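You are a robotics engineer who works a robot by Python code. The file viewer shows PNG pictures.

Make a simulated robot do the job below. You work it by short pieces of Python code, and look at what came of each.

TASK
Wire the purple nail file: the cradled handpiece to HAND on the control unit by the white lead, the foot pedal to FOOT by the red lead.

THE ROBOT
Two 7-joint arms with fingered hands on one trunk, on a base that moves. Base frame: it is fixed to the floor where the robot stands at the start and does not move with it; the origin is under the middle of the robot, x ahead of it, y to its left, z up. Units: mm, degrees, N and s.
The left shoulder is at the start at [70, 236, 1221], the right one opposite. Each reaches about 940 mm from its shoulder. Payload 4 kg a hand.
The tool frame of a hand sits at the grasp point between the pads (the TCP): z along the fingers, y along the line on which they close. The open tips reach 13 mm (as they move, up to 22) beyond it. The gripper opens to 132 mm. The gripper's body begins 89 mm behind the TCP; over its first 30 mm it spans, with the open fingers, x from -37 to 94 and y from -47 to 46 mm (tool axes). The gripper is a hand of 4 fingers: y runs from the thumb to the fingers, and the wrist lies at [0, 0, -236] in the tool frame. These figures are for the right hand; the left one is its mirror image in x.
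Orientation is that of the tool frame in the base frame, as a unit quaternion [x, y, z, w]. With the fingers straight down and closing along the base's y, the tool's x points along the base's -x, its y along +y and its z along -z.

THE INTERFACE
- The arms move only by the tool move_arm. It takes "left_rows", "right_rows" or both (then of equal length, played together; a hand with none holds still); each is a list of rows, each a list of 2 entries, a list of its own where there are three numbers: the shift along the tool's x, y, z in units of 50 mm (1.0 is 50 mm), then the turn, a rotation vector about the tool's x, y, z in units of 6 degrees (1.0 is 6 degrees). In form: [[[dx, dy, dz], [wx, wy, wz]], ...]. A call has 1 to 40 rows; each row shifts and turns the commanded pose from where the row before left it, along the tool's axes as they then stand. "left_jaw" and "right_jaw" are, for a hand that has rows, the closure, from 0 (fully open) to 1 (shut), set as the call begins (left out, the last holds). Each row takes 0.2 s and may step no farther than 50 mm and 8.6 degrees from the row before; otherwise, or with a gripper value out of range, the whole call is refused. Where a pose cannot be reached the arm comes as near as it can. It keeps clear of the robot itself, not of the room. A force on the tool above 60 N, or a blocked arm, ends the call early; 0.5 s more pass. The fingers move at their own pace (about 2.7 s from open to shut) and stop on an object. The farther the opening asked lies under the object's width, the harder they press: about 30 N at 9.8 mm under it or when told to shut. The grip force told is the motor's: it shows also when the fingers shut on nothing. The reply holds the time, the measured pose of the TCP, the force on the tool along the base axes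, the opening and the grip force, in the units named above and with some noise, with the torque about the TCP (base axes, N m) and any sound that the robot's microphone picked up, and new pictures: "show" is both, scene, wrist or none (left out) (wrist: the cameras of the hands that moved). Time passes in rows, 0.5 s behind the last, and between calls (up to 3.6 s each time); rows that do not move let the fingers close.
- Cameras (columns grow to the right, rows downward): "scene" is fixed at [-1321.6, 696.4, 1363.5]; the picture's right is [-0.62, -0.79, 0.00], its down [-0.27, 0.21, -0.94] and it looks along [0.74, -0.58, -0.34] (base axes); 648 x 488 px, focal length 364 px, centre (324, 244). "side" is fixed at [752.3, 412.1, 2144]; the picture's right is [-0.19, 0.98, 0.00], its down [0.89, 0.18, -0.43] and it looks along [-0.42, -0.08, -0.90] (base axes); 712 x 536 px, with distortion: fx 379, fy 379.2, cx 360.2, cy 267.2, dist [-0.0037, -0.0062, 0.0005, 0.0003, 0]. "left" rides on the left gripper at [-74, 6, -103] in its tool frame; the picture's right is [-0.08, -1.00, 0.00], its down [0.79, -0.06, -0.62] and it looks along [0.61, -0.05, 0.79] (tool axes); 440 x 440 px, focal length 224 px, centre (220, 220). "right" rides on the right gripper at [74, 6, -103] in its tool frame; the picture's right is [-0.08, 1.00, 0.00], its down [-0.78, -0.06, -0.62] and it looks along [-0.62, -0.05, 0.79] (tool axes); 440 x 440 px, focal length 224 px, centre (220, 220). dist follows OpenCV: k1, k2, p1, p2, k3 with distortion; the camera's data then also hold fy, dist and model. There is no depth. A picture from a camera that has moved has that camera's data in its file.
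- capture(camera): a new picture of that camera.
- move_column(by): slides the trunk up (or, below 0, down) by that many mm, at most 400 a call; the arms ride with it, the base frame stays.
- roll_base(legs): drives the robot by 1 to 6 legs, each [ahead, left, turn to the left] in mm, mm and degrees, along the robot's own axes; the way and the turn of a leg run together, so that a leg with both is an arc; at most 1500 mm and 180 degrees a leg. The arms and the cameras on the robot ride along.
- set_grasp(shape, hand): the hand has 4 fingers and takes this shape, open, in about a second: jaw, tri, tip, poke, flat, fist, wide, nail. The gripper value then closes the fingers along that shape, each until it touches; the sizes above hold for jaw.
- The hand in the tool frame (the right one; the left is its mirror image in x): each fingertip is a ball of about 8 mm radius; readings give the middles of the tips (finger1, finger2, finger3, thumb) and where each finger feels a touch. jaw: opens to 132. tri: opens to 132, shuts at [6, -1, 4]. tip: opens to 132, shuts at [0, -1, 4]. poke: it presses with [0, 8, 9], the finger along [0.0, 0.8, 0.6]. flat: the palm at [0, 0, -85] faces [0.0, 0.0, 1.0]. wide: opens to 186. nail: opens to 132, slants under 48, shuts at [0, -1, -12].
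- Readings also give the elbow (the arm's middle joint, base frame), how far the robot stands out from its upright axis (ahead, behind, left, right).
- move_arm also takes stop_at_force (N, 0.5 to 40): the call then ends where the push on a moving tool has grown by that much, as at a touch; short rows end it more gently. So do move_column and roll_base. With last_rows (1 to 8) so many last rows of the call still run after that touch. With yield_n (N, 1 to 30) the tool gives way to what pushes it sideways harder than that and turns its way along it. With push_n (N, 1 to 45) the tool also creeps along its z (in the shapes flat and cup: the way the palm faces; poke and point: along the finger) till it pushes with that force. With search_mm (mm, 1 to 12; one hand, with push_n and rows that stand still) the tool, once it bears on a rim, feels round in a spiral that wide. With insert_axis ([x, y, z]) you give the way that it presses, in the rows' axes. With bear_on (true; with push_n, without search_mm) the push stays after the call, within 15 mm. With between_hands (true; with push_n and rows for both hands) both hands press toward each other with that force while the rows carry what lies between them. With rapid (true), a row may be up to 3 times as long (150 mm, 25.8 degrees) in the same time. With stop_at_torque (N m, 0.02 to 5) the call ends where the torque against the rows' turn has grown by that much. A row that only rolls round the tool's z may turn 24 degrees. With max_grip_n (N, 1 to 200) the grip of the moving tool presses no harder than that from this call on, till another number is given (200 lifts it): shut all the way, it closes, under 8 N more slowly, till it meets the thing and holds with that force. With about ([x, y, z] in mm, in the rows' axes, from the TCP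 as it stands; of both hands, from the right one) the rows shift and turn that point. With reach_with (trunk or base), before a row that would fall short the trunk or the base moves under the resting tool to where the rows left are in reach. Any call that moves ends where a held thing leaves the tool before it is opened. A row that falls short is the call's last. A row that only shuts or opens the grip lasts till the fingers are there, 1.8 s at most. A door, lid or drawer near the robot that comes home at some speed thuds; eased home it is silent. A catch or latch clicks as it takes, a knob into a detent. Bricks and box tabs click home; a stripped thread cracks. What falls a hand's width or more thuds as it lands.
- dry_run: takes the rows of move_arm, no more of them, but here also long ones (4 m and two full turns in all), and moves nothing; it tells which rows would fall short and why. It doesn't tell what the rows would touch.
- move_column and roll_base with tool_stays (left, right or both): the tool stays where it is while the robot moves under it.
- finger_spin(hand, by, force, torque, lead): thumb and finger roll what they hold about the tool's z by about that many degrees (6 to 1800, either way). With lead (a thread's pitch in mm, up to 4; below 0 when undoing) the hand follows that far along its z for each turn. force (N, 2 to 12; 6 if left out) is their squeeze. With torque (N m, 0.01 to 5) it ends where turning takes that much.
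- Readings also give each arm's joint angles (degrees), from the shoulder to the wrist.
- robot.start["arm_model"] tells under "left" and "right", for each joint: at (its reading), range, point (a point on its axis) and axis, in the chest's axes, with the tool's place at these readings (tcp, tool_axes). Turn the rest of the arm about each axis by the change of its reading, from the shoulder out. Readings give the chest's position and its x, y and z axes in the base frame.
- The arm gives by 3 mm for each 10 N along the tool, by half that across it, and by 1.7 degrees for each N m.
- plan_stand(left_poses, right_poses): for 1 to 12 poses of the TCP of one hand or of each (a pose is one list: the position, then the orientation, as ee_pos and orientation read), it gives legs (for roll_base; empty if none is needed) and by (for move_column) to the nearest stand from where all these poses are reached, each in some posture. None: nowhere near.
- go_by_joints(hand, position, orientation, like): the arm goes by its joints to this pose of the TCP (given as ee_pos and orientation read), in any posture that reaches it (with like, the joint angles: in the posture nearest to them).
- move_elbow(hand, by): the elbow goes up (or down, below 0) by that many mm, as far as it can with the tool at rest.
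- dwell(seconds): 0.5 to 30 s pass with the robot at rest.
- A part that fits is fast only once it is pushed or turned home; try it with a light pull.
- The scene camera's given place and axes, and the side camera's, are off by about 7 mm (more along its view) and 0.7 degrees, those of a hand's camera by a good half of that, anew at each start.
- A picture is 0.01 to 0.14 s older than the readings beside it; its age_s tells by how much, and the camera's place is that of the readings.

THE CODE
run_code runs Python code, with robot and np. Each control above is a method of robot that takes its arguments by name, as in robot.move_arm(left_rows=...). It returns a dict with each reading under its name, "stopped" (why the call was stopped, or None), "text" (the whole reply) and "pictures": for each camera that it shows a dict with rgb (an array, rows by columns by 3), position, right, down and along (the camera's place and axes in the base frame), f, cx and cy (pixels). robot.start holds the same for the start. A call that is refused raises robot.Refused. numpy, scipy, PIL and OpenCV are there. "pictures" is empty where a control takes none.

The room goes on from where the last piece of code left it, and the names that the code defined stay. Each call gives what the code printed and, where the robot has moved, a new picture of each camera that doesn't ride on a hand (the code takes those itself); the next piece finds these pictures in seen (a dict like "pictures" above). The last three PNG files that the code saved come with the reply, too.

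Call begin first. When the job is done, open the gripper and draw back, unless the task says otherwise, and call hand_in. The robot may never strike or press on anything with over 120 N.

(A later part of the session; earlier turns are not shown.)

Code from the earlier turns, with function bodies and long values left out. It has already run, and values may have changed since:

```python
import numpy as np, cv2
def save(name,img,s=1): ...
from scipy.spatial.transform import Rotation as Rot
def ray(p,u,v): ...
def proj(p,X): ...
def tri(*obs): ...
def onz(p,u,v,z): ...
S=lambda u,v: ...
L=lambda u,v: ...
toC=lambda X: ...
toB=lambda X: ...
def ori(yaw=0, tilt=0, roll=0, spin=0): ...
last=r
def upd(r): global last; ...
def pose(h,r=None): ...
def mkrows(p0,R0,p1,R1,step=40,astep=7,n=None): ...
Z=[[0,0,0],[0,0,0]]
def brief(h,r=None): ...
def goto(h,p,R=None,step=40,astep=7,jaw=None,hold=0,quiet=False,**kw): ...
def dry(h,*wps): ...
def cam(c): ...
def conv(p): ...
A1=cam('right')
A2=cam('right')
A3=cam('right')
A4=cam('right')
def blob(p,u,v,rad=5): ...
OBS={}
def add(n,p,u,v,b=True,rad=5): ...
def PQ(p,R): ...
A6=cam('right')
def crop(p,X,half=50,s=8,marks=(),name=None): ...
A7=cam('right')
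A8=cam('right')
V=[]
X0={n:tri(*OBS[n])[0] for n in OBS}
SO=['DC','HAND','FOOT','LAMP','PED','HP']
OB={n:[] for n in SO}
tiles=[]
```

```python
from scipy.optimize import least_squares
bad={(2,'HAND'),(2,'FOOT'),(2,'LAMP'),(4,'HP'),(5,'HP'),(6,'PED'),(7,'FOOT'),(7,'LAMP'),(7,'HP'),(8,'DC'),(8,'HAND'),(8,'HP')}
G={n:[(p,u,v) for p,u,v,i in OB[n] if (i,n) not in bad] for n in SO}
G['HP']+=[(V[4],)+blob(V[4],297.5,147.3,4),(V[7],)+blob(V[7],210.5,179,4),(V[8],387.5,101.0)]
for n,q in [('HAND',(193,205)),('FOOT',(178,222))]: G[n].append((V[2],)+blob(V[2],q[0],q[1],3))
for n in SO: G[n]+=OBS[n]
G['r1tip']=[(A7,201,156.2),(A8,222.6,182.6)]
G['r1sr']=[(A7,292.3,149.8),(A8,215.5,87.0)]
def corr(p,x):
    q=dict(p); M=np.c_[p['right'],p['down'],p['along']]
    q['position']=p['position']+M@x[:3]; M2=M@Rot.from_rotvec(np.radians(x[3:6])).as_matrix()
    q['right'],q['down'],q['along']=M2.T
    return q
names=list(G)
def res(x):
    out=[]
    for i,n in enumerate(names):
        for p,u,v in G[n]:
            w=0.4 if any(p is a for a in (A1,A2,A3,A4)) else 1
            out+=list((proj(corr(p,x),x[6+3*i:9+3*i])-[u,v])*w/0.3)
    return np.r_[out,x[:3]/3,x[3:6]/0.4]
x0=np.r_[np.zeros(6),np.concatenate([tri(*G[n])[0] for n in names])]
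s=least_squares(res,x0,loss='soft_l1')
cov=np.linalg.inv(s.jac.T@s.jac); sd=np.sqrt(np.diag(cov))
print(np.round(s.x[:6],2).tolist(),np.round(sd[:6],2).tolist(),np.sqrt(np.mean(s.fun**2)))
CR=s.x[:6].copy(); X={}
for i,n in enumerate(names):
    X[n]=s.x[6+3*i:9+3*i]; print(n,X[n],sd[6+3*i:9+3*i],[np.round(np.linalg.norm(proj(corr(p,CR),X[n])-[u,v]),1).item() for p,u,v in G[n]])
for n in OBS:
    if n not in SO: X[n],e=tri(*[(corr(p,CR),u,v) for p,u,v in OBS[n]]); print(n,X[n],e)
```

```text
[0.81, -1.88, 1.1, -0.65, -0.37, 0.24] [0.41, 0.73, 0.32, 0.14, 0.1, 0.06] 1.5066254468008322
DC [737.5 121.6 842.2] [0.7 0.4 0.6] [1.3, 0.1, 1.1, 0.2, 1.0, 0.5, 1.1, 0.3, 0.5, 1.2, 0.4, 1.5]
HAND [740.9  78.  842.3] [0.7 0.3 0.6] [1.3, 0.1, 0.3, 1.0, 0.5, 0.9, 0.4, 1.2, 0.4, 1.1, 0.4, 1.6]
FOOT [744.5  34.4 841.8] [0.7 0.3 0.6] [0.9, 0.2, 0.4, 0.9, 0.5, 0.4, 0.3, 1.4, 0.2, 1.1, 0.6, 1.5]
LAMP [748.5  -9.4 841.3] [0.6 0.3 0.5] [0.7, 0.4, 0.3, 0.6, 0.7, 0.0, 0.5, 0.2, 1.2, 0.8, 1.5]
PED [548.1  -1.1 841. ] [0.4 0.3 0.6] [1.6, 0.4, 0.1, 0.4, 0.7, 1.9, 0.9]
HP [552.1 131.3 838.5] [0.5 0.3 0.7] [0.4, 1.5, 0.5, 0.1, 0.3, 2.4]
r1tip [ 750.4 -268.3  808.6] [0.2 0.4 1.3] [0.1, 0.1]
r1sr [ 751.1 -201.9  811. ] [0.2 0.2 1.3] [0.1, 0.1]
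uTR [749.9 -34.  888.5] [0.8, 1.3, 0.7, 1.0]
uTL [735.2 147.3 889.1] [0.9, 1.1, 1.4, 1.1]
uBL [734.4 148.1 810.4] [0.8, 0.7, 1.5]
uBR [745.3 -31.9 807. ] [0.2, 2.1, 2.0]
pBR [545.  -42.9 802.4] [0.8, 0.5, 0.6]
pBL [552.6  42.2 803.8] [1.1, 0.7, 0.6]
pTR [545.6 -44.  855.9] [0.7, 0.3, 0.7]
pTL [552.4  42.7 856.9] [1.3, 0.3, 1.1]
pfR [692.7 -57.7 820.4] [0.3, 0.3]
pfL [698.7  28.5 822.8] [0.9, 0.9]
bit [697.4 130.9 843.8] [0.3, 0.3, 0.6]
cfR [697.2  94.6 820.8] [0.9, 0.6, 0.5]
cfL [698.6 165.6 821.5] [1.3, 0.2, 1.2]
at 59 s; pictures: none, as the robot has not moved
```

```python
for i in range(5):
    r=robot.capture(camera='right'); p=conv(r['pictures']['right'])
    print(np.round(p['position'],2).tolist(),np.round(p['along'],4).tolist(),np.round(blob(p,207,179),2).tolist(),np.round(blob(p,312.3,179),2).tolist(), r.get('right_ee_pos'))
old=(A1,A2,A3,A4)
def shift(p,y):
    q=dict(p); Rz=Rot.from_euler('z',y[3],degrees=True).as_matrix(); c=np.array([650,50,840.])
    q['position']=Rz@(p['position']-c)+c+y[:3]
    for k in['right','down','along']: q[k]=Rz@p[k]
    return q
def res2(x,show=False):
    out=[]
    for i,n in enumerate(names):
        for p,u,v in G[n]:
            o=any(p is a for a in old)
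            q=corr(shift(p,x[-4:]) if o else p,x)
            e=(proj(q,x[6+3*i:9+3*i])-[u,v]); out+=list(e*(0.5 if o else 1)/0.3)
    return np.r_[out,x[:3]/3,x[3:6]/0.4,x[-4:]/[5,5,2,.5]]
s=least_squares(res2,np.r_[s.x[:6+3*len(names)],0,0,0,0],loss='soft_l1')
print(np.round(s.x[:6],2).tolist(),s.x[-4:],np.sqrt(np.mean(s.fun**2)))
for i,n in enumerate(names):
    Xn=s.x[6+3*i:9+3*i]; print(n,Xn,[np.round(np.linalg.norm(proj(corr(shift(p,s.x[-4:]) if any(p is a for a in old) else p,s.x),Xn)-[u,v]),1).item() for p,u,v in G[n]])
```

```text
[456.7, 35.67, 1034.1] [0.5384, -0.3012, -0.7871] [205.47, 172.95] [308.94, 184.04] None
[456.7, 35.67, 1034.1] [0.5384, -0.3012, -0.7871] [205.47, 172.96] [308.82, 183.64] None
[456.7, 35.67, 1034.1] [0.5384, -0.3012, -0.7871] [205.46, 173.08] [309.15, 183.69] None
[456.7, 35.67, 1034.1] [0.5384, -0.3012, -0.7871] [205.49, 172.97] [308.41, 184.54] None
[456.7, 35.67, 1034.1] [0.5384, -0.3012, -0.7871] [205.5, 172.98] [308.88, 183.94] None
[0.8, -1.22, 0.76, -0.54, -0.35, 0.25] [ 1.3 -0.4 -0.5 -0.1] 1.514063292187864
DC [737.6 121.7 842.2] [1.1, 0.1, 1.2, 0.4, 1.1, 0.4, 1.1, 0.3, 0.7, 0.5, 0.5, 0.3]
HAND [741.1  78.1 842.2] [1.1, 0.1, 0.4, 1.0, 0.5, 0.8, 0.4, 1.3, 0.5, 0.6, 0.5, 0.5]
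FOOT [744.6  34.4 841.9] [0.8, 0.1, 0.4, 0.9, 0.5, 0.5, 0.3, 1.4, 0.4, 0.6, 0.6, 0.6]
LAMP [748.6  -9.4 841.3] [0.6, 0.2, 0.3, 0.7, 0.7, 0.1, 0.5, 0.2, 0.8, 0.7, 0.7]
PED [548.3  -1.1 841.3] [1.8, 0.3, 0.3, 0.3, 1.1, 1.3, 0.6]
HP [552.  131.2 839.4] [0.8, 1.8, 0.4, 0.1, 1.7, 2.0]
r1tip [ 750.4 -268.3  809.2] [0.1, 0.1]
r1sr [ 751.1 -201.9  811.6] [0.1, 0.1]
at 59 s; pictures: none, as the robot has not moved
```

```python
def corr2(p,x,y):
    q=corr(p,x); q['f']=p['f']*(1+y[0]/100); q['dist']=np.array([y[1]/100,0,0,0,0]); return q
def res3(x):
    out=[]
    for i,n in enumerate(names):
        for p,u,v in G[n]:
            o=any(p is a for a in old)
            q=corr2(shift(p,x[-4:]) if o else p,x,x[-6:-4])
            e=(proj(q,x[6+3*i:9+3*i])-[u,v]); out+=list(e*(0.5 if o else 1)/0.3)
    return np.r_[out,x[:3]/3,x[3:6]/0.4,x[-4:]/[5,5,2,.5],x[-6:-4]/3]
s3=least_squares(res3,np.r_[s.x[:-4],0,0,s.x[-4:]],loss='soft_l1')
print(np.round(s3.x[:6],2).tolist(),s3.x[-6:],np.sqrt(np.mean(s3.fun**2)))
for i,n in enumerate(names): print(n,s3.x[6+3*i:9+3*i])
CR=s.x[:6].copy()
for i,n in enumerate(names): X[n]=s.x[6+3*i:9+3*i]
a6=corr(A6,CR)
red=[(443,218),(461,217),(500,212),(530,206),(560,206),(592,217),(622,238),(643,262),(647,290),(640,325),(620,355),(590,372),(550,382),(500,388),(472,391),(458,393)]
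wh=[(283,131),(302,129),(340,125),(375,118),(410,119),(445,130),(485,153),(512,180),(524,205),(522,245),(510,280),(485,305),(455,327),(430,335),(390,337),(350,341),(335,343)]
for c in (red,wh):
    Q=np.array([onz(a6,u/2,v/2,807) for u,v in c]); print(np.linalg.norm(np.diff(Q,axis=0),axis=1).sum(),Q[0],Q[-1])
a7=corr(A7,CR);a8=corr(A8,CR)
for n,(u,v) in dict(rtip=(201,156.2),rfront=(240.7,153.4),rback=(278.5,150.8),rsr=(292.3,149.8),re1=(260,143),re2=(260,161),wtip=(96.5,87.5),wfront=(109,86),wback=(152,82),wsr=(167,81.2)).items(): print(n,onz(a7,u,v,810.5))
```

```text
[0.52, -1.64, -2.0, -0.62, -0.3, 0.26] [ 0.8  1.2  1.5 -0.4 -0.7 -0.1] 1.4988124447035882
DC [737.6 121.6 842. ]
HAND [741.   78.1 842.1]
FOOT [744.5  34.3 841.7]
LAMP [748.6  -9.5 841.1]
PED [548.4  -1.2 840.8]
HP [552.2 131.2 838.6]
r1tip [ 750.3 -268.6  807.9]
r1sr [ 751.  -201.4  810.4]
330.86178386838066 [ 753.6 -210.8  807. ] [ 878.9 -209.3  807. ]
331.20122281446675 [ 703. -294.  807.] [ 829.2 -294.9  807. ]
rtip [ 750.2 -268.2  810.5]
rfront [ 750.7 -238.9  810.5]
rback [ 751.2 -211.4  810.5]
rsr [ 751.3 -201.5  810.5]
re1 [ 744.6 -224.8  810.5]
re2 [ 757.5 -224.8  810.5]
wtip [ 700.9 -330.2  810.5]
wfront [ 700.8 -321.8  810.5]
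wback [ 701.1 -293.5  810.5]
wsr [ 701.5 -283.8  810.5]
at 59 s; pictures: none, as the robot has not moved
```

```python
CAL={'right':CR,'left':np.zeros(6)}
def see(c): return corr(cam(c),CAL[c])
goto('right',[650,-100,980],ori(-45,10))
goto('right',[751,-224,900],ori(-90.8,15),jaw=0.75,hold=2); print(last['stands out'],last['right_joint angles'],last['right_fingertips'])
oL=lambda yaw=0,tilt=0,roll=0: ori(yaw,tilt,roll,180)
brief('left')
print(last['left_joint angles'])
dry('left',([560,500,1050],ori(0,0,0,90)),([560,300,1000],oL(0,10)),([680,60,950],oL(0,15)))
dry('left',([560,500,1050],ori(0,0,0,-90)),([560,300,1000],oL(0,10)),([680,60,950],oL(0,15)))
```

```text
right t 60.6 p [648.3 -99.  979.6] z [0.125, -0.125, -0.984] y [0.708, 0.707, 0.0] F [ 0.8  0.  -0.3] T [-0.04, -0.02, 0.01] open 131.6 gf 0.0 elb [ 466.7 -289.7 1380.9] stop None
right t 62.8 p [ 752.5 -226.7  900.6] z [-0.004, -0.261, -0.965] y [1.0, -0.013, -0.0] F [-0.3 -0.4  1.1] T [-0.03, 0.03, 0.0] open 35.2 gf 0.8 elb [ 510.3 -264.3 1301.5] stop None
[742.0, 288.0, 598.0, 441.0] [108.5, 24.3, -130.6, 73.7, -74.3, 14.7, 136.0] [[23.4, 101.4, -11.3], [-0.3, 21.4, 4.8], [-23.4, 101.7, -12.7], [-0.5, -30.1, 3.9]]
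left t 62.8 p [ 558.7  604.3 1086.7] z [-0.003, -0.001, -1.0] y [0.004, 1.0, -0.001] F [ 0.6 -0.1 -0.6] T [-0.01, 0.01, 0.01] open 131.7 gf 0.0 elb [ 262.8  599.4 1424.9] stop None
[-9.0, 127.5, 5.9, 101.5, -76.2, 35.1, -159.1]
left hand would fall short: row 3, 4, 5, 6, 7, 8, 9, 10, 11, 12, 13, 14, 15, 16 (row 3: joint 2, 7 at its end (1 is at the shoulder); short by 15.0 mm and 12.0 degrees; another posture of the arm reaches the last pose; with reach_with the robot looks for a place from which the rows are in reach)
left fingertips at the last pose, as now bent (base frame): [[496.0, 433.0, 941.0], [513.0, 447.0, 947.0], [529.0, 462.0, 953.0], [411.0, 558.0, 948.0]]
left hand would fall short: row 16, 17 (row 16: joint 1, 2 at its end (1 is at the shoulder); short by 86.0 mm and 2.0 degrees; another posture of the arm reaches the last pose; with reach_with the robot looks for a place from which the rows are in reach)
left fingertips at the last pose, as now bent (base frame): [[497.0, 433.0, 941.0], [513.0, 448.0, 947.0], [529.0, 463.0, 953.0], [412.0, 558.0, 948.0]]
at 63 s; pictures: scene, side
```

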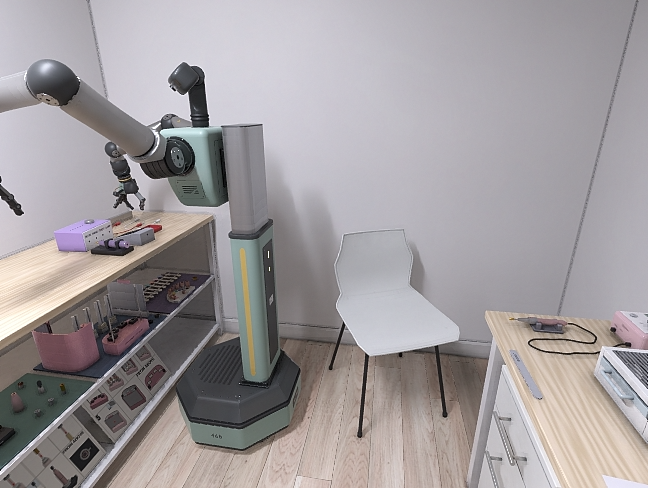

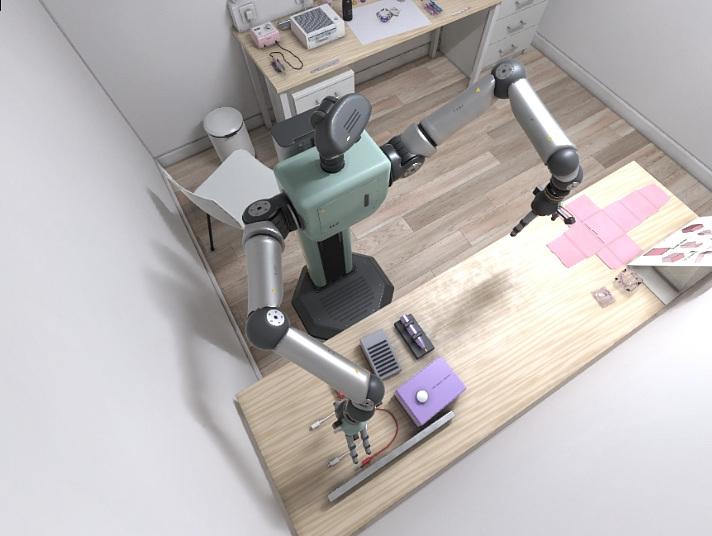

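```python
pq=PQ([600,520,1100],oL(0,5))
try:
    r=upd(robot.go_by_joints(hand='left',position=pq[:3],orientation=pq[3:],like=[115,35,-120,85,-75,20,50]))
    brief('left'); print(r['left_joint angles'],r['right_fingertips'])
    dry('left',([560,300,1000],oL(0,10)),([680,60,950],oL(0,15)),([700,34,841],oL(4.7,20)))
except robot.Refused as e: print(e)
```

```text
left t 69.6 p [ 602.3  521.6 1098.7] z [0.088, -0.006, -0.996] y [0.001, -1.0, 0.006] F [-0.1 -0.1 -0.1] T [-0.0, 0.01, -0.02] open 131.7 gf 0.1 elb [ 295.1  613.4 1391.9] stop None
[157.8, 58.5, -145.9, 105.8, -84.4, 27.5, 33.8] [[22.6, 101.0, -10.0], [-0.4, 23.7, 4.8], [-23.4, 101.7, -12.7], [0.0, -26.1, 3.9]]
every row is in reach
left fingertips at the last pose, as now bent (base frame): [[532.0, 430.0, 826.0], [547.0, 446.0, 834.0], [562.0, 462.0, 842.0], [437.0, 548.0, 836.0]]
at 70 s; pictures: scene, side
```

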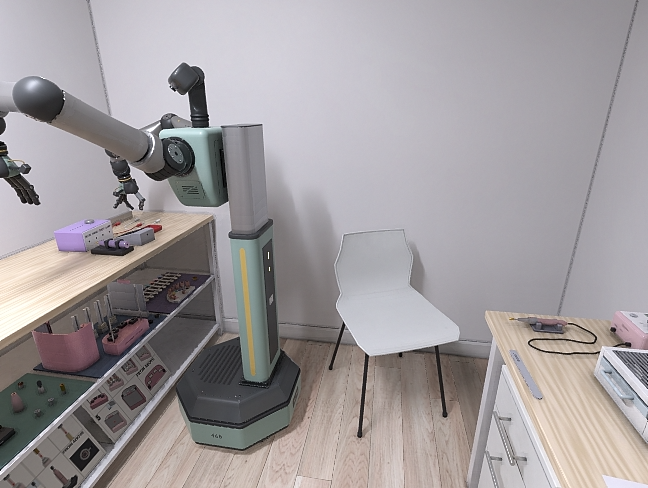

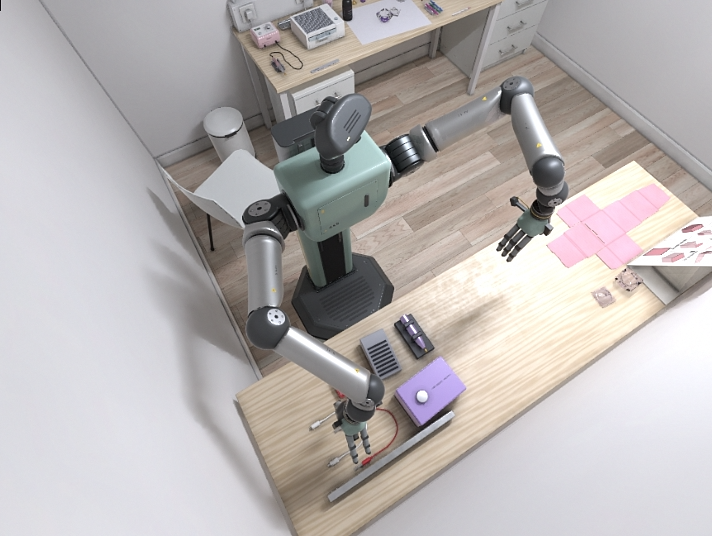

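```python
r=upd(robot.set_grasp(shape='tip',hand='left'))
goto('left',[560,300,1000],oL(0,10))
W=[]
for p,R in [([520,160,900],oL(-15,15)),([520,60,930],oL(10,10)),([660,130,950],oL(-25,15)),([680,50,945],oL(5,15)),([660,60,950],oL(0,15,-20)),([520,150,930],oL(-40,5))]:
    goto('left',p,R,hold=3); W.append(cam('left'))
save('v.png',np.vstack([np.hstack([v['rgb'] for v in W[:3]]),np.hstack([v['rgb'] for v in W[3:]])]))
OBL={n:[] for n in SO}; tiles=[]
for i,p in enumerate(W):
    row=[]
    for n in SO:
        q=proj(p,X[n]); t=np.zeros((105,105,3),np.uint8)
        if (X[n]-p['position'])@p['along']>0 and 15<q[0]<425 and 15<q[1]<425:
            try:
                u,v=blob(p,q[0]-.5,q[1]-.5,6)
                OBL[n].append((p,u,v,i))
                t=cv2.resize(p['rgb'][int(v)-10:int(v)+11,int(u)-10:int(u)+11],None,fx=5,fy=5,interpolation=cv2.INTER_CUBIC)
                print(i,n,np.array([u,v])-q,end='; ')
            except Exception as e: pass
        row.append(t)
    print(); tiles.append(np.vstack(row))
save('t.png',np.hstack(tiles))
```

```text
left t 72.9 p [ 557.9  297.8 1000.2] z [0.173, -0.001, -0.985] y [-0.001, -1.0, 0.001] F [ 0.9 -0.4 -0.1] T [0.01, 0.03, -0.03] open 131.8 gf 0.1 elb [ 399.1  553.9 1398.6] stop None
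left t 74.8 p [522.2 160.7 899.4] z [0.246, -0.059, -0.968] y [-0.254, -0.967, -0.005] F [-0.3 -0.2  0.4] T [0.01, 0.03, -0.02] open 131.8 gf 0.1 elb [ 503.8  409.9 1359.1] stop None
left t 76.2 p [519.1  60.7 931.8] z [0.173, 0.03, -0.984] y [0.169, -0.986, -0.001] F [-0.2 -0.4 -0.3] T [0.02, 0.01, 0.02] open 131.8 gf 0.1 elb [ 506.9  299.8 1371.1] stop None
left t 78.1 p [660.  131.1 949.6] z [0.236, -0.11, -0.965] y [-0.423, -0.906, -0.0] F [-0.4 -0.  -0.4] T [-0.0, 0.01, 0.02] open 131.8 gf 0.1 elb [ 499.8  407.6 1374. ] stop None
left t 80.6 p [679.5  49.5 944.6] z [0.258, 0.02, -0.966] y [0.092, -0.996, 0.004] F [-0.  -0.5  0. ] T [-0.04, 0.01, -0.01] open 131.8 gf 0.1 elb [ 517.3  298.2 1351. ] stop None
left t 81.9 p [661.   60.7 949.7] z [0.263, -0.329, -0.907] y [-0.007, -0.941, 0.339] F [-0.2 -0.2 -0.1] T [0.01, 0.03, 0.01] open 131.8 gf 0.0 elb [ 511.6  423.5 1333. ] stop None
left t 84.6 p [519.3 149.8 929.7] z [0.063, -0.058, -0.996] y [-0.64, -0.769, 0.004] F [-0.3  0.9 -0.3] T [0.01, 0.02, -0.01] open 131.8 gf 0.1 elb [ 489.4  415.5 1383.5] stop None
0 DC [-1.5 -3.7]; 0 HAND [-1.8 -3.5]; 0 FOOT [-2.1 -3.1]; 0 LAMP [-2.6 -2.7]; 0 PED [-3.7  4.1]; 0 HP [-4.4 -6.3]; 
1 DC [-0.5 -3.6]; 1 HAND [-0.7 -3.6]; 1 FOOT [-0.9 -3.4]; 1 LAMP [-1.3 -3.1]; 1 PED [-3.1 -6.4]; 1 HP [-0.4 -5.5]; 
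2 DC [-2.4 -6.2]; 2 HAND [-2.9 -5.6]; 2 FOOT [-3.4 -4.9]; 2 LAMP [-4.  -4.3]; 
3 DC [-0.1 -5.7]; 3 HAND [-0.9 -5.7]; 3 FOOT [-1.6 -5.6]; 3 LAMP [-2.5 -5.7]; 
4 DC [ 0.  -6.3]; 4 HAND [-0.9 -6. ]; 4 FOOT [-1.7 -5.9]; 4 LAMP [-2.5 -5.8]; 
5 DC [-1.5 -4.1]; 5 HAND [-1.8 -3.8]; 5 FOOT [-2.  -3.3]; 5 LAMP [-2.2 -2.9]; 5 PED [-5.7 -5.4]; 5 HP [ -9.3 -11.1];
at 85 s; pictures: scene, side, v.png, t.png
```

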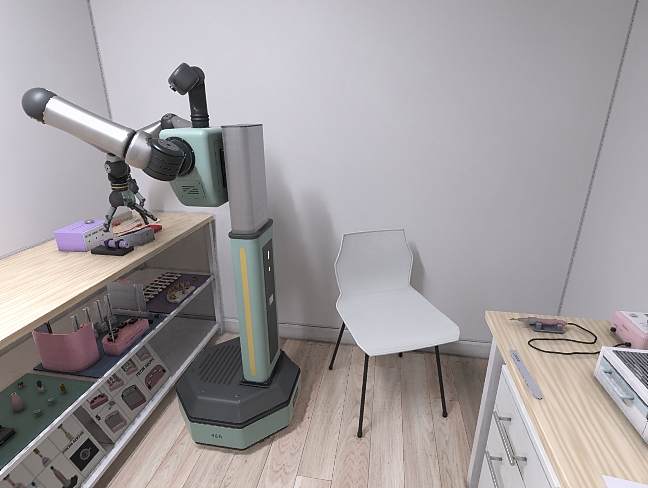

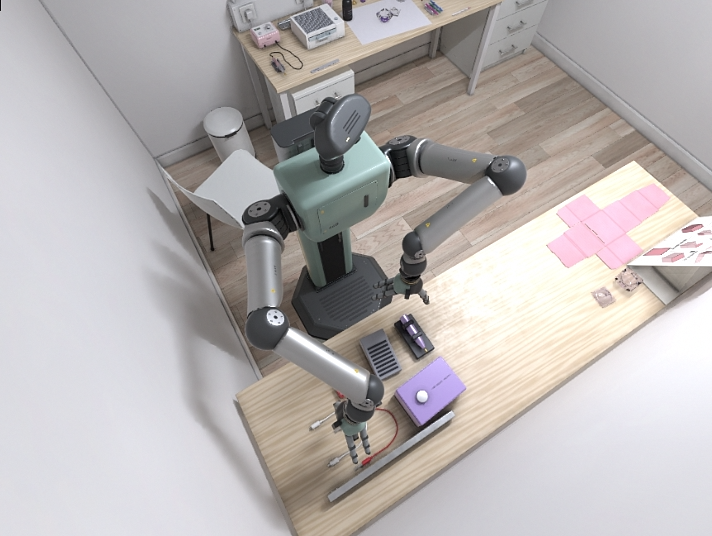

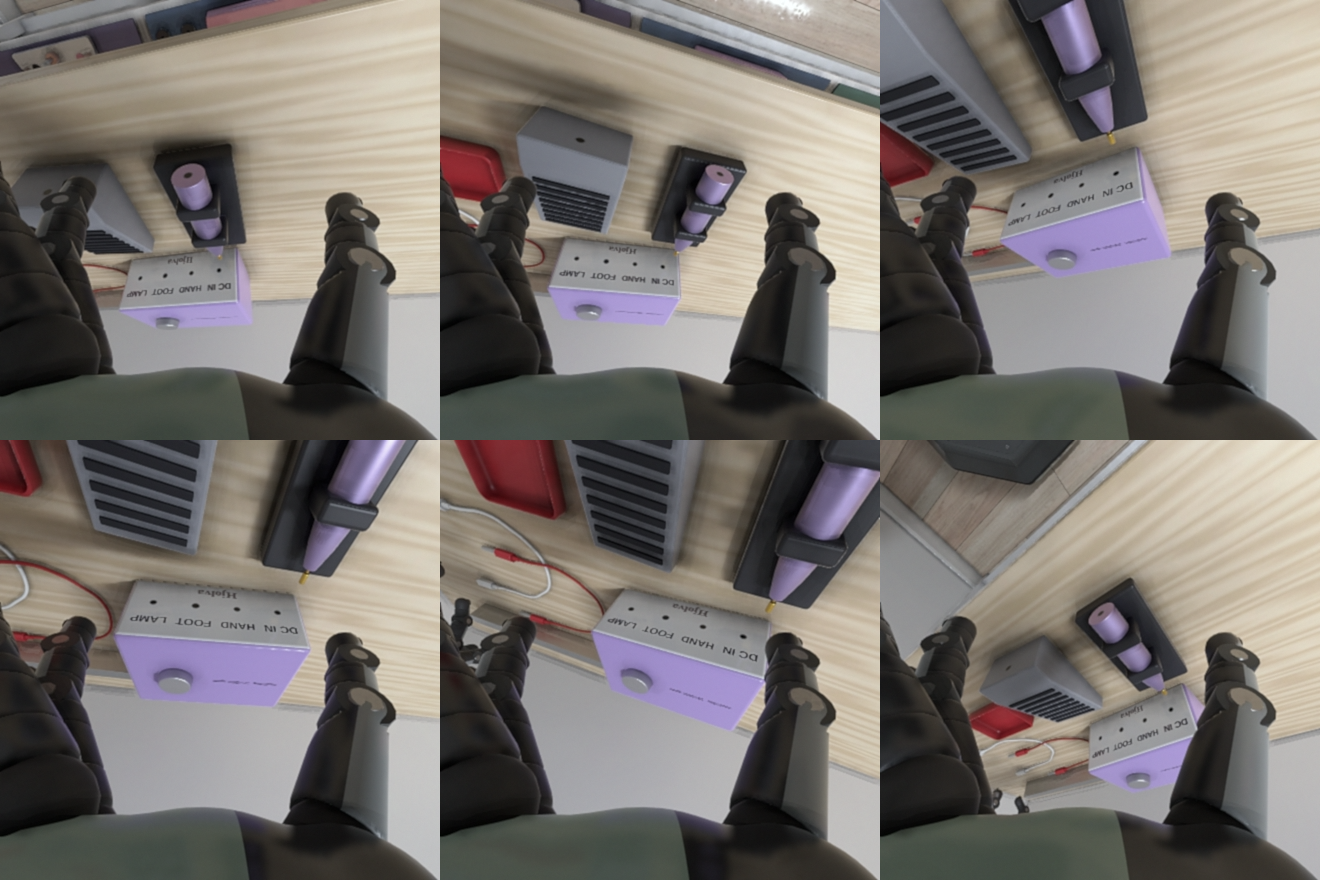

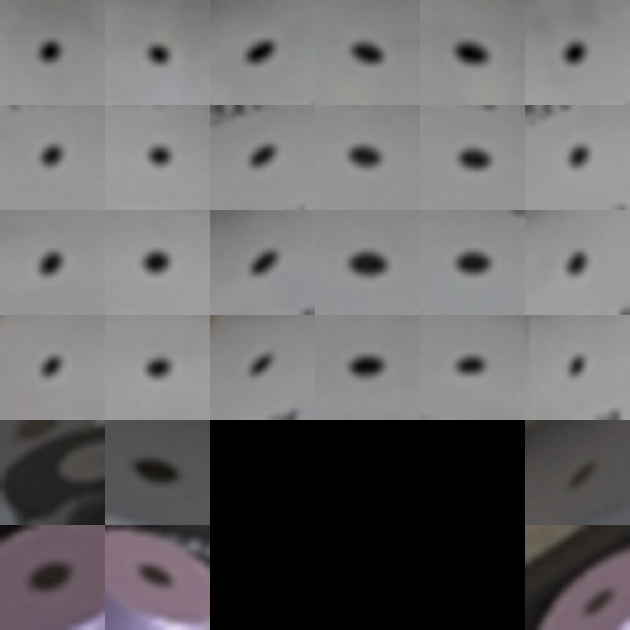

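```python
GL={n:[(p,u,v) for p,u,v,i in OBL[n] if (i,n) not in {(0,'PED'),(5,'HP'),(1,'HP')}] for n in SO}
GL['HP']+=[(W[5],)+blob(W[5],224,172,3),(W[1],)+blob(W[1],279.5,173.5,4)]
def jointfit(useR=True,useL=True):
    obs=[]
    for i,n in enumerate(SO):
        if useR: obs+=[(i,p,u,v,0) for p,u,v in G[n]]
        if useL: obs+=[(i,p,u,v,1) for p,u,v in GL[n]]
    views=[]
    for o in obs:
        if not any(o[1] is w for w in views): views.append(o[1])
    vi=[[k for k,w in enumerate(views) if w is o[1]][0] for o in obs]
    def f(x):
        out=[]
        for (i,p,u,v,c),k in zip(obs,vi):
            isold=any(p is a for a in old)
            q=corr(shift(p,x[30:34]) if isold else p,x[6*c:6*c+6]+x[34+6*k:40+6*k])
            out+=list((proj(q,x[12+3*i:15+3*i])-[u,v])/0.2)
        return np.r_[out,x[:12]/np.tile([3,3,3,.4,.4,.4],2),x[30:34]/[3,3,1,.3],x[34:]/np.tile([.4,.4,.4,.08,.08,.08],len(views))]
    x0=np.r_[CR,np.zeros(6),np.concatenate([X[n] for n in SO]),np.zeros(4+6*len(views))]
    s=least_squares(f,x0,loss='soft_l1',max_nfev=40)
    print('R',np.round(s.x[:6],2).tolist(),'L',np.round(s.x[6:12],2).tolist(),'rms',np.sqrt(np.mean(s.fun**2)))
    print({n:np.round(s.x[12+3*i:15+3*i],1).tolist() for i,n in enumerate(SO)})
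    return s.x
xr=jointfit(True,False); xl=jointfit(False,True); xj=jointfit()
```

```text
R [0.72, -0.35, 0.15, -0.25, -0.32, 0.17] L [-0.0, 0.0, -0.0, 0.0, -0.0, 0.0] rms 0.5574840385261841
{'DC': [736.9, 121.9, 841.8], 'HAND': [740.4, 78.2, 841.9], 'FOOT': [743.7, 34.5, 842.0], 'LAMP': [747.1, -9.2, 842.0], 'PED': [547.8, -1.2, 841.5], 'HP': [550.4, 130.9, 841.4]}
R [0.0, 0.0, 0.0, 0.0, 0.0, 0.0] L [4.74, 2.67, 1.25, -0.37, -0.25, -0.0] rms 0.5428631261112229
{'DC': [734.3, 123.5, 842.7], 'HAND': [737.7, 79.9, 843.0], 'FOOT': [740.7, 36.3, 843.5], 'LAMP': [743.9, -7.3, 843.9], 'PED': [543.9, 1.6, 844.9], 'HP': [548.6, 132.6, 841.5]}
R [1.17, -0.82, -0.5, -0.26, -0.32, 0.15] L [2.47, 3.56, 2.92, -0.28, 0.05, 0.13] rms 0.6651644154401652
{'DC': [736.2, 122.6, 841.8], 'HAND': [739.7, 78.8, 841.9], 'FOOT': [743.0, 35.1, 842.0], 'LAMP': [746.5, -8.7, 842.0], 'PED': [547.0, -0.7, 841.5], 'HP': [549.6, 131.5, 841.4]}
at 85 s; pictures: none, as the robot has not moved
```

```python
CAL['right']=xr[:6].copy(); CAL['left']=xj[6:12].copy()
XS={n:xr[12+3*i:15+3*i].copy() for i,n in enumerate(SO)}
XSL={n:xj[12+3*i:15+3*i].copy() for i,n in enumerate(SO)}
goto('left',[560,400,1020],oL(-20,10))
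a7=corr(A7,CAL['right']);a8=corr(A8,CAL['right'])
print(tri((a7,201,156.2),(a8,222.6,182.6)),tri((a7,292.3,149.8),(a8,215.5,87.0)))
Rg=ori(-90.7,15)
goto('right',[752,-224,838],Rg,jaw=0.8,hold=4); print(last['right_fingertips'])
def tips(h):
    p,R=pose(h); return np.array([p+R@np.array(t) for t in last[h+'_fingertips']])
print(tips('right'))
B1=see('right'); T=tips('right')
crop(B1,(220,190),70,6,marks=[T[1],T[3],[751,-224,809]],name='c1.png');
```

```text
left t 87.1 p [ 559.5  400.2 1022.2] z [0.161, -0.061, -0.985] y [-0.345, -0.939, 0.001] F [-0.4  0.4 -0.2] T [0.04, -0.05, 0.04] open 131.8 gf 0.1 elb [ 314.2  632.7 1335.9] stop None
(array([ 750.4, -268.5,  808.5]), [0.1, 0.1]) (array([ 751. , -201.5,  811.2]), [0.1, 0.1])
right t 88.6 p [ 753.2 -224.7  838.5] z [-0.005, -0.261, -0.965] y [1.0, -0.02, 0.001] F [ 0.1  0.1 -0.4] T [0.02, -0.01, 0.02] open 25.4 gf 0.1 elb [ 519.3 -258.5 1265.9] stop None
[[23.1, 98.3, -9.4], [0.2, 21.0, 4.8], [-23.3, 101.7, -10.5], [-0.5, -22.0, 3.6]]
[[ 852.  -201.8  841.6]
 [ 774.2 -226.1  833.8]
 [ 854.5 -246.4  854.8]
 [ 731.2 -225.6  835.1]]
crop origin 150 120 scale 6
at 89 s; pictures: scene, side, c1.png
```

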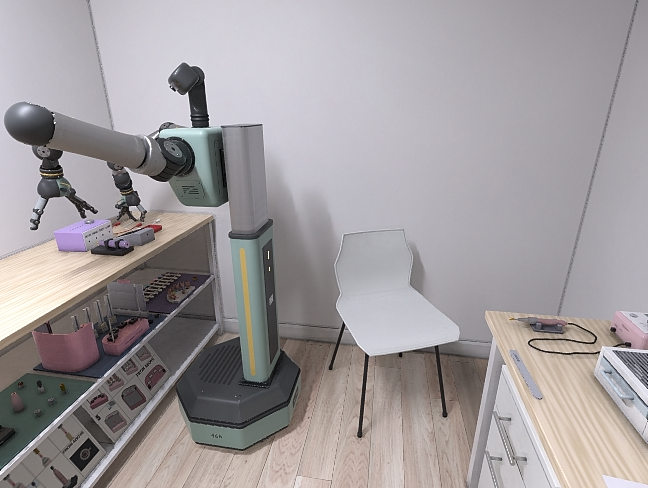

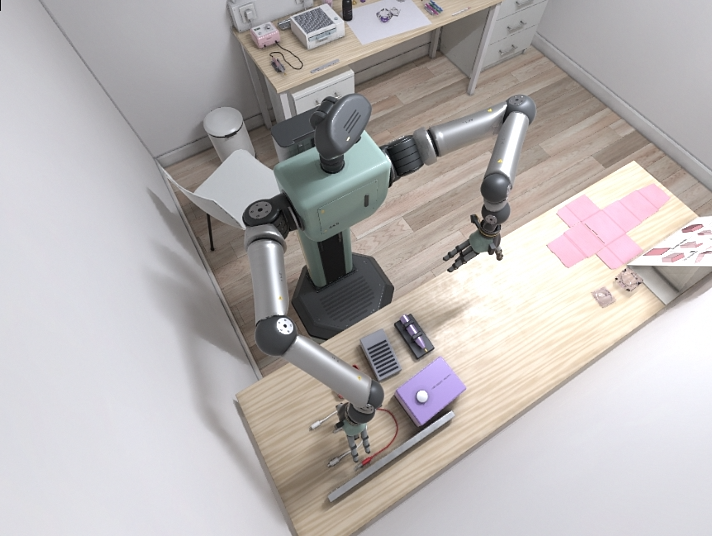

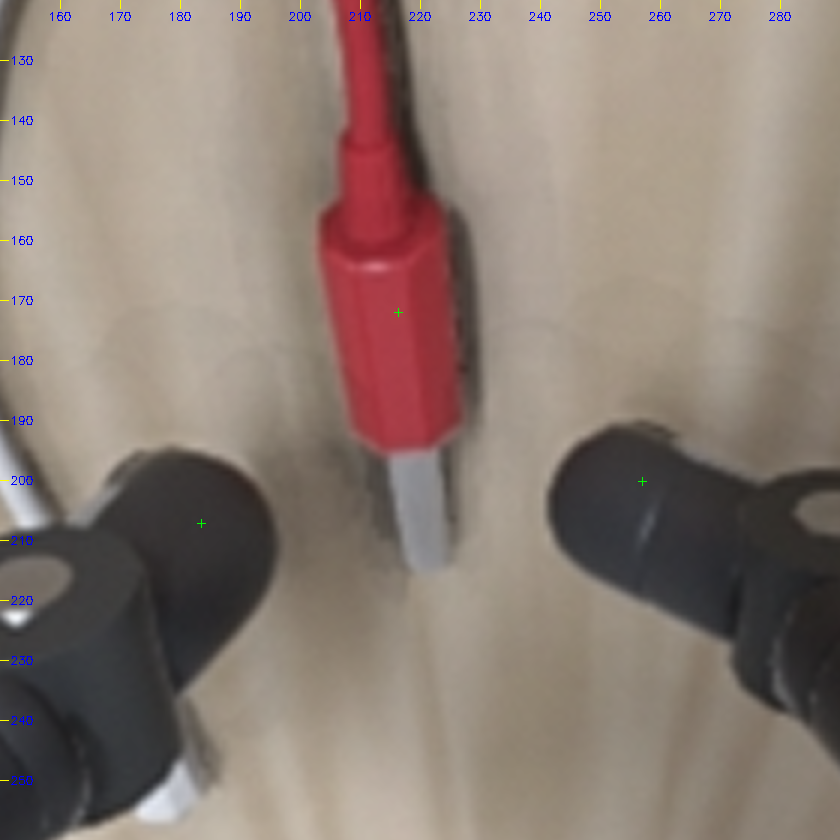

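```python
goto('right',[751.3,-223,823],Rg,step=8,hold=2)
p,R=pose('right')
goto('right',p+[0,0,-13],R,step=1.0,stop_at_force=2.5)
print(last['text'])
print(tips('right'))
B2=see('right'); T=tips('right')
crop(B2,(220,200),70,6,marks=[T[1],T[3],[751,-224,809]],name='c1.png');
```

```text
right t 89.6 p [ 750.6 -222.1  822.9] z [-0.005, -0.262, -0.965] y [1.0, -0.011, -0.002] F [-0.6 -0.5 -0.6] T [0.01, -0.01, -0.02] open 25.8 gf 0.2 elb [ 522.2 -263.  1250.7] stop None
right t 92.3 p [ 751.2 -221.8  815. ] z [-0.005, -0.262, -0.965] y [1.0, -0.011, -0.002] F [ 0.2 -0.2  0.2] T [0.0, -0.04, -0.03] open 26.7 gf 0.1 elb [ 522.9 -258.7 1245.1] stop stopped in row 11 (right hand): the force on the tool changed by as much as was asked; the commanded pose now lies on the row's line, as far along as the tool got
t: 92.3
left_ee_pos: [143.5, 672.9, 1022.2]
left_orientation: [0.978, 0.192, 0.085, -0.016]
left_wrist_force: [0.7, -0.1, -1.1]
left_torque: [-0.03, -0.02, 0.02]
left_opening: 131.8
left_gripper_force: 0.0
left_shape: tip
left_fingertips: [[-22.6, 103.0, -11.7], [0.3, 74.7, 5.3], [23.2, 102.9, -11.8], [0.0, -76.2, 4.5]]
left_joint angles: [141.0, 65.7, -127.1, 131.2, -77.7, 14.8, 42.2]
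left_elbow: [-191.9, 682.4, 1338.4]
right_ee_pos: [704.3, 342.8, 815.0]
right_orientation: [0.405, 0.905, -0.055, 0.12]
right_wrist_force: [0.3, 0.0, 0.2]
right_torque: [0.03, -0.03, -0.03]
right_opening: 26.7
right_gripper_force: 0.1
right_shape: tip
right_fingertips: [[23.1, 98.3, -9.4], [0.2, 21.0, 4.8], [-22.9, 102.0, -12.3], [-0.5, -22.0, 3.6]]
right_joint angles: [97.9, 23.1, -128.8, 68.7, -69.9, 8.9, 136.1]
right_elbow: [560.6, 161.6, 1245.1]
right joints allow a turn about the tool's z of: [40.0, -310.0]
trunk travel left (down, up): [-700.0, 240.0]
robot x, y, heading: [32.0, 154.5, 42.0]
stands out: [740.0, 288.0, 620.0, 433.0]
chest position: [33.5, 155.9, 1220.4]
chest axes: [[0.7406, 0.6719, -0.0036], [-0.6719, 0.7406, -0.0007], [0.0022, 0.0029, 1.0]]
stopped in row 11 (right hand): the force on the tool changed by as much as was asked; the commanded pose now lies on the row's line, as far along as the tool got
[[ 849.8 -198.1  817.8]
 [ 772.2 -223.1  810.3]
 [ 853.1 -241.8  832.6]
 [ 729.2 -222.9  811.7]]
crop origin 150 130 scale 6
at 92 s; pictures: scene, side, c1.png
```

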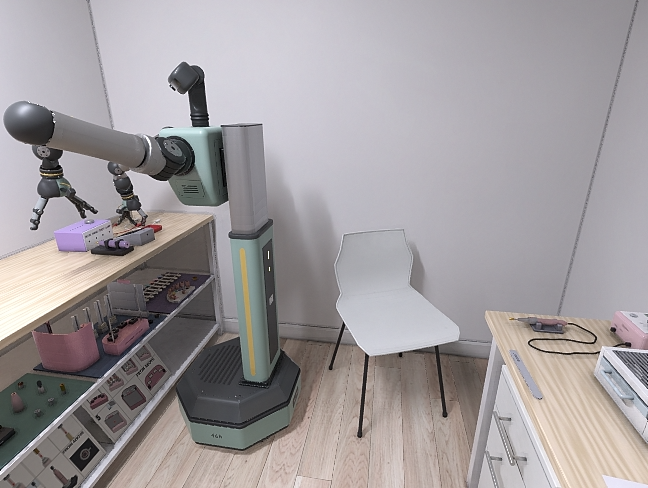

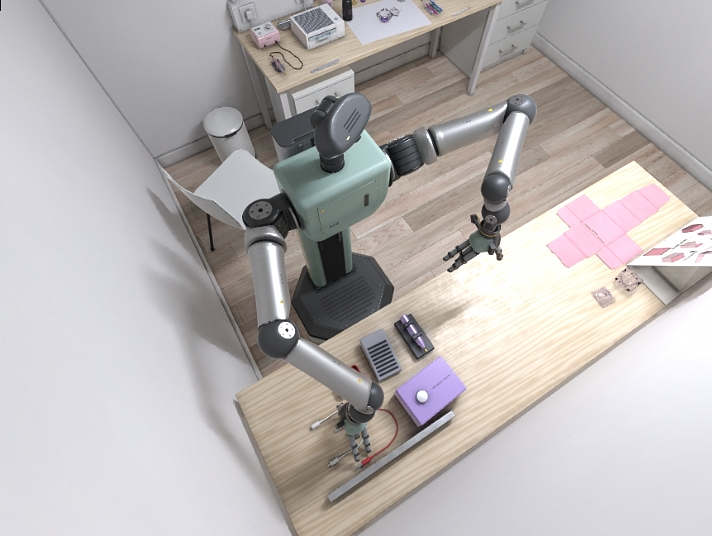

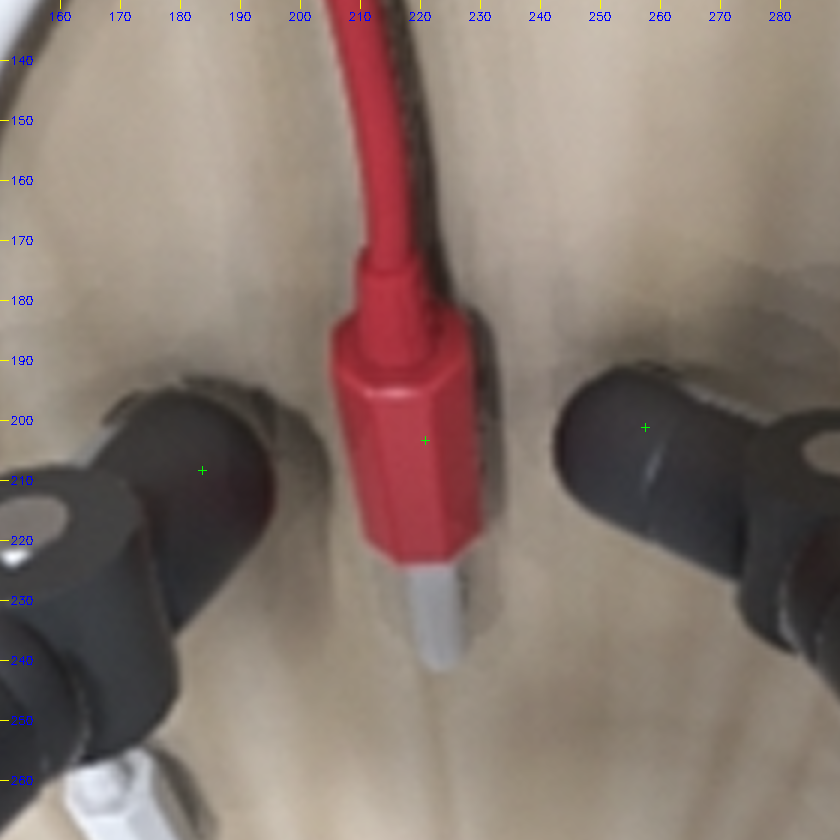

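```python
r=upd(robot.move_arm(right_rows=[Z]*5,right_jaw=1.0,max_grip_n=22)); brief('right'); print(r['right_fingertips']); print([l for l in r['text'].split('\n') if 'touch' in l or 'sound' in l])
B3=see('right')
p,R=pose('right')
goto('right',p+[0,0,30],R,step=6,hold=2); print(last['right_fingertips'])
B4=see('right')
save('c1.png',np.hstack([crop(B3,(220,205),50,6),crop(B4,(220,205),50,6)]))
```

```text
right t 94.5 p [ 751.2 -221.7  815.4] z [-0.005, -0.262, -0.965] y [1.0, -0.011, -0.002] F [-0.7 -0.5  1.2] T [0.01, 0.01, -0.02] open 9.2 gf 22.1 elb [ 522.9 -258.7 1245.1] stop None
[[22.6, 85.6, 1.3], [0.6, 8.2, 4.1], [-23.1, 79.5, 3.2], [-0.4, -11.7, 1.8]]
['right_touch: [-, [0.0, 3.8, 5.6], -, [0.4, -6.6, 4.5]]']
right t 96.3 p [ 750.6 -222.1  846.3] z [-0.005, -0.262, -0.965] y [1.0, -0.011, -0.002] F [ 0.  -0.3 -0.4] T [0.0, -0.04, 0.01] open 9.2 gf 21.7 elb [ 517.3 -266.2 1260.8] stop None
[[23.0, 80.2, 3.1], [0.6, 8.2, 4.1], [-23.0, 77.4, 4.6], [-0.4, -11.7, 1.8]]
crop origin 170 155 scale 6
crop origin 170 155 scale 6
at 96 s; pictures: scene, side, c1.png
```

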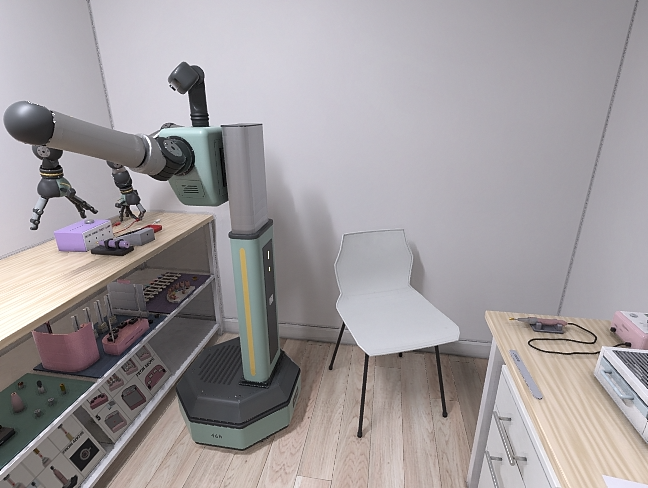

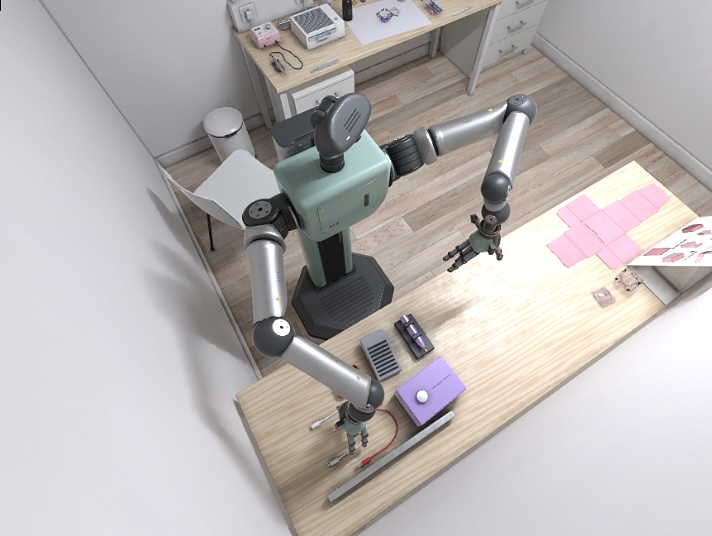

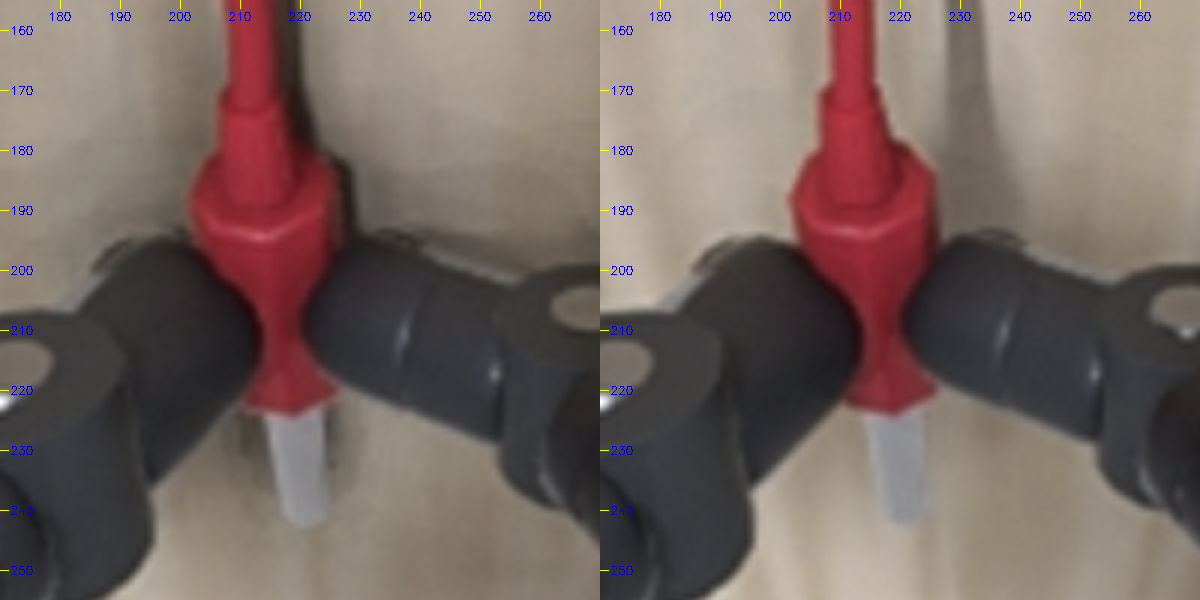

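```python
def info(h):
    print('  tips',last[h+'_fingertips'],'touch',last.get(h+'_touch'),[l for l in last['text'].split('\n') if 'sound' in l or 'hear' in l])
r=upd(robot.dwell(seconds=2)); brief('right'); info('right')
p,R=pose('right')
goto('right',p+[0,0,-27],R,step=6,hold=2); info('right')
r=upd(robot.move_arm(right_rows=[Z]*8,right_jaw=0.96)); brief('right'); info('right')
r=upd(robot.dwell(seconds=2)); brief('right'); info('right')
B4=see('right'); save('c1.png',B4['rgb'],2)
```

```text
right t 98.3 p [ 750.5 -222.2  846.2] z [-0.005, -0.262, -0.965] y [1.0, -0.011, -0.002] F [-0.7  0.7  0.1] T [-0.01, 0.01, 0.02] open 9.2 gf 22.6 elb [ 517.3 -266.2 1260.8] stop None
  tips [[23.0, 80.2, 3.1], [0.6, 8.2, 4.1], [-23.0, 77.4, 4.6], [-0.4, -11.7, 1.8]] touch [None, [0.2, 3.8, 4.9], None, [1.8, -6.5, 5.6]] []
right t 99.7 p [ 752.  -222.2  818.7] z [-0.005, -0.262, -0.965] y [1.0, -0.011, -0.002] F [ 0.4  0.4 -0.4] T [0.01, 0.01, 0.0] open 9.2 gf 21.8 elb [ 521.8 -262.  1246.8] stop None
  tips [[23.0, 80.2, 3.1], [0.6, 8.2, 4.1], [-23.0, 77.4, 4.6], [-0.4, -11.7, 1.8]] touch [None, [-0.6, 3.8, 5.0], None, [0.7, -7.1, 4.9]] []
right t 101.5 p [ 752.  -222.2  818.8] z [-0.005, -0.262, -0.965] y [1.0, -0.011, -0.002] F [-0.3 -0.7 -0.1] T [0.01, 0.0, 0.01] open 7.5 gf 6.0 elb [ 521.8 -262.  1246.8] stop None
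  tips [[23.5, 78.1, 3.0], [0.2, 10.0, 4.8], [-23.0, 77.4, 4.6], [-0.4, -11.7, 1.8]] touch [None, [0.7, 5.0, 7.1], None, [1.0, -5.9, 6.1]] []
right t 103.5 p [ 752.1 -222.3  818.9] z [-0.005, -0.262, -0.965] y [1.0, -0.011, -0.002] F [0.1 0.  0.1] T [0.03, 0.02, 0.02] open 5.9 gf 3.4 elb [ 521.8 -262.  1246.8] stop None
  tips [[22.7, 88.3, -2.2], [0.2, 10.0, 4.8], [-22.8, 89.3, -1.6], [0.5, -12.6, 2.7]] touch [None, [1.1, 4.3, 6.6], None, [0.5, -5.9, 6.1]] []
at 104 s; pictures: scene, side, c1.png
```

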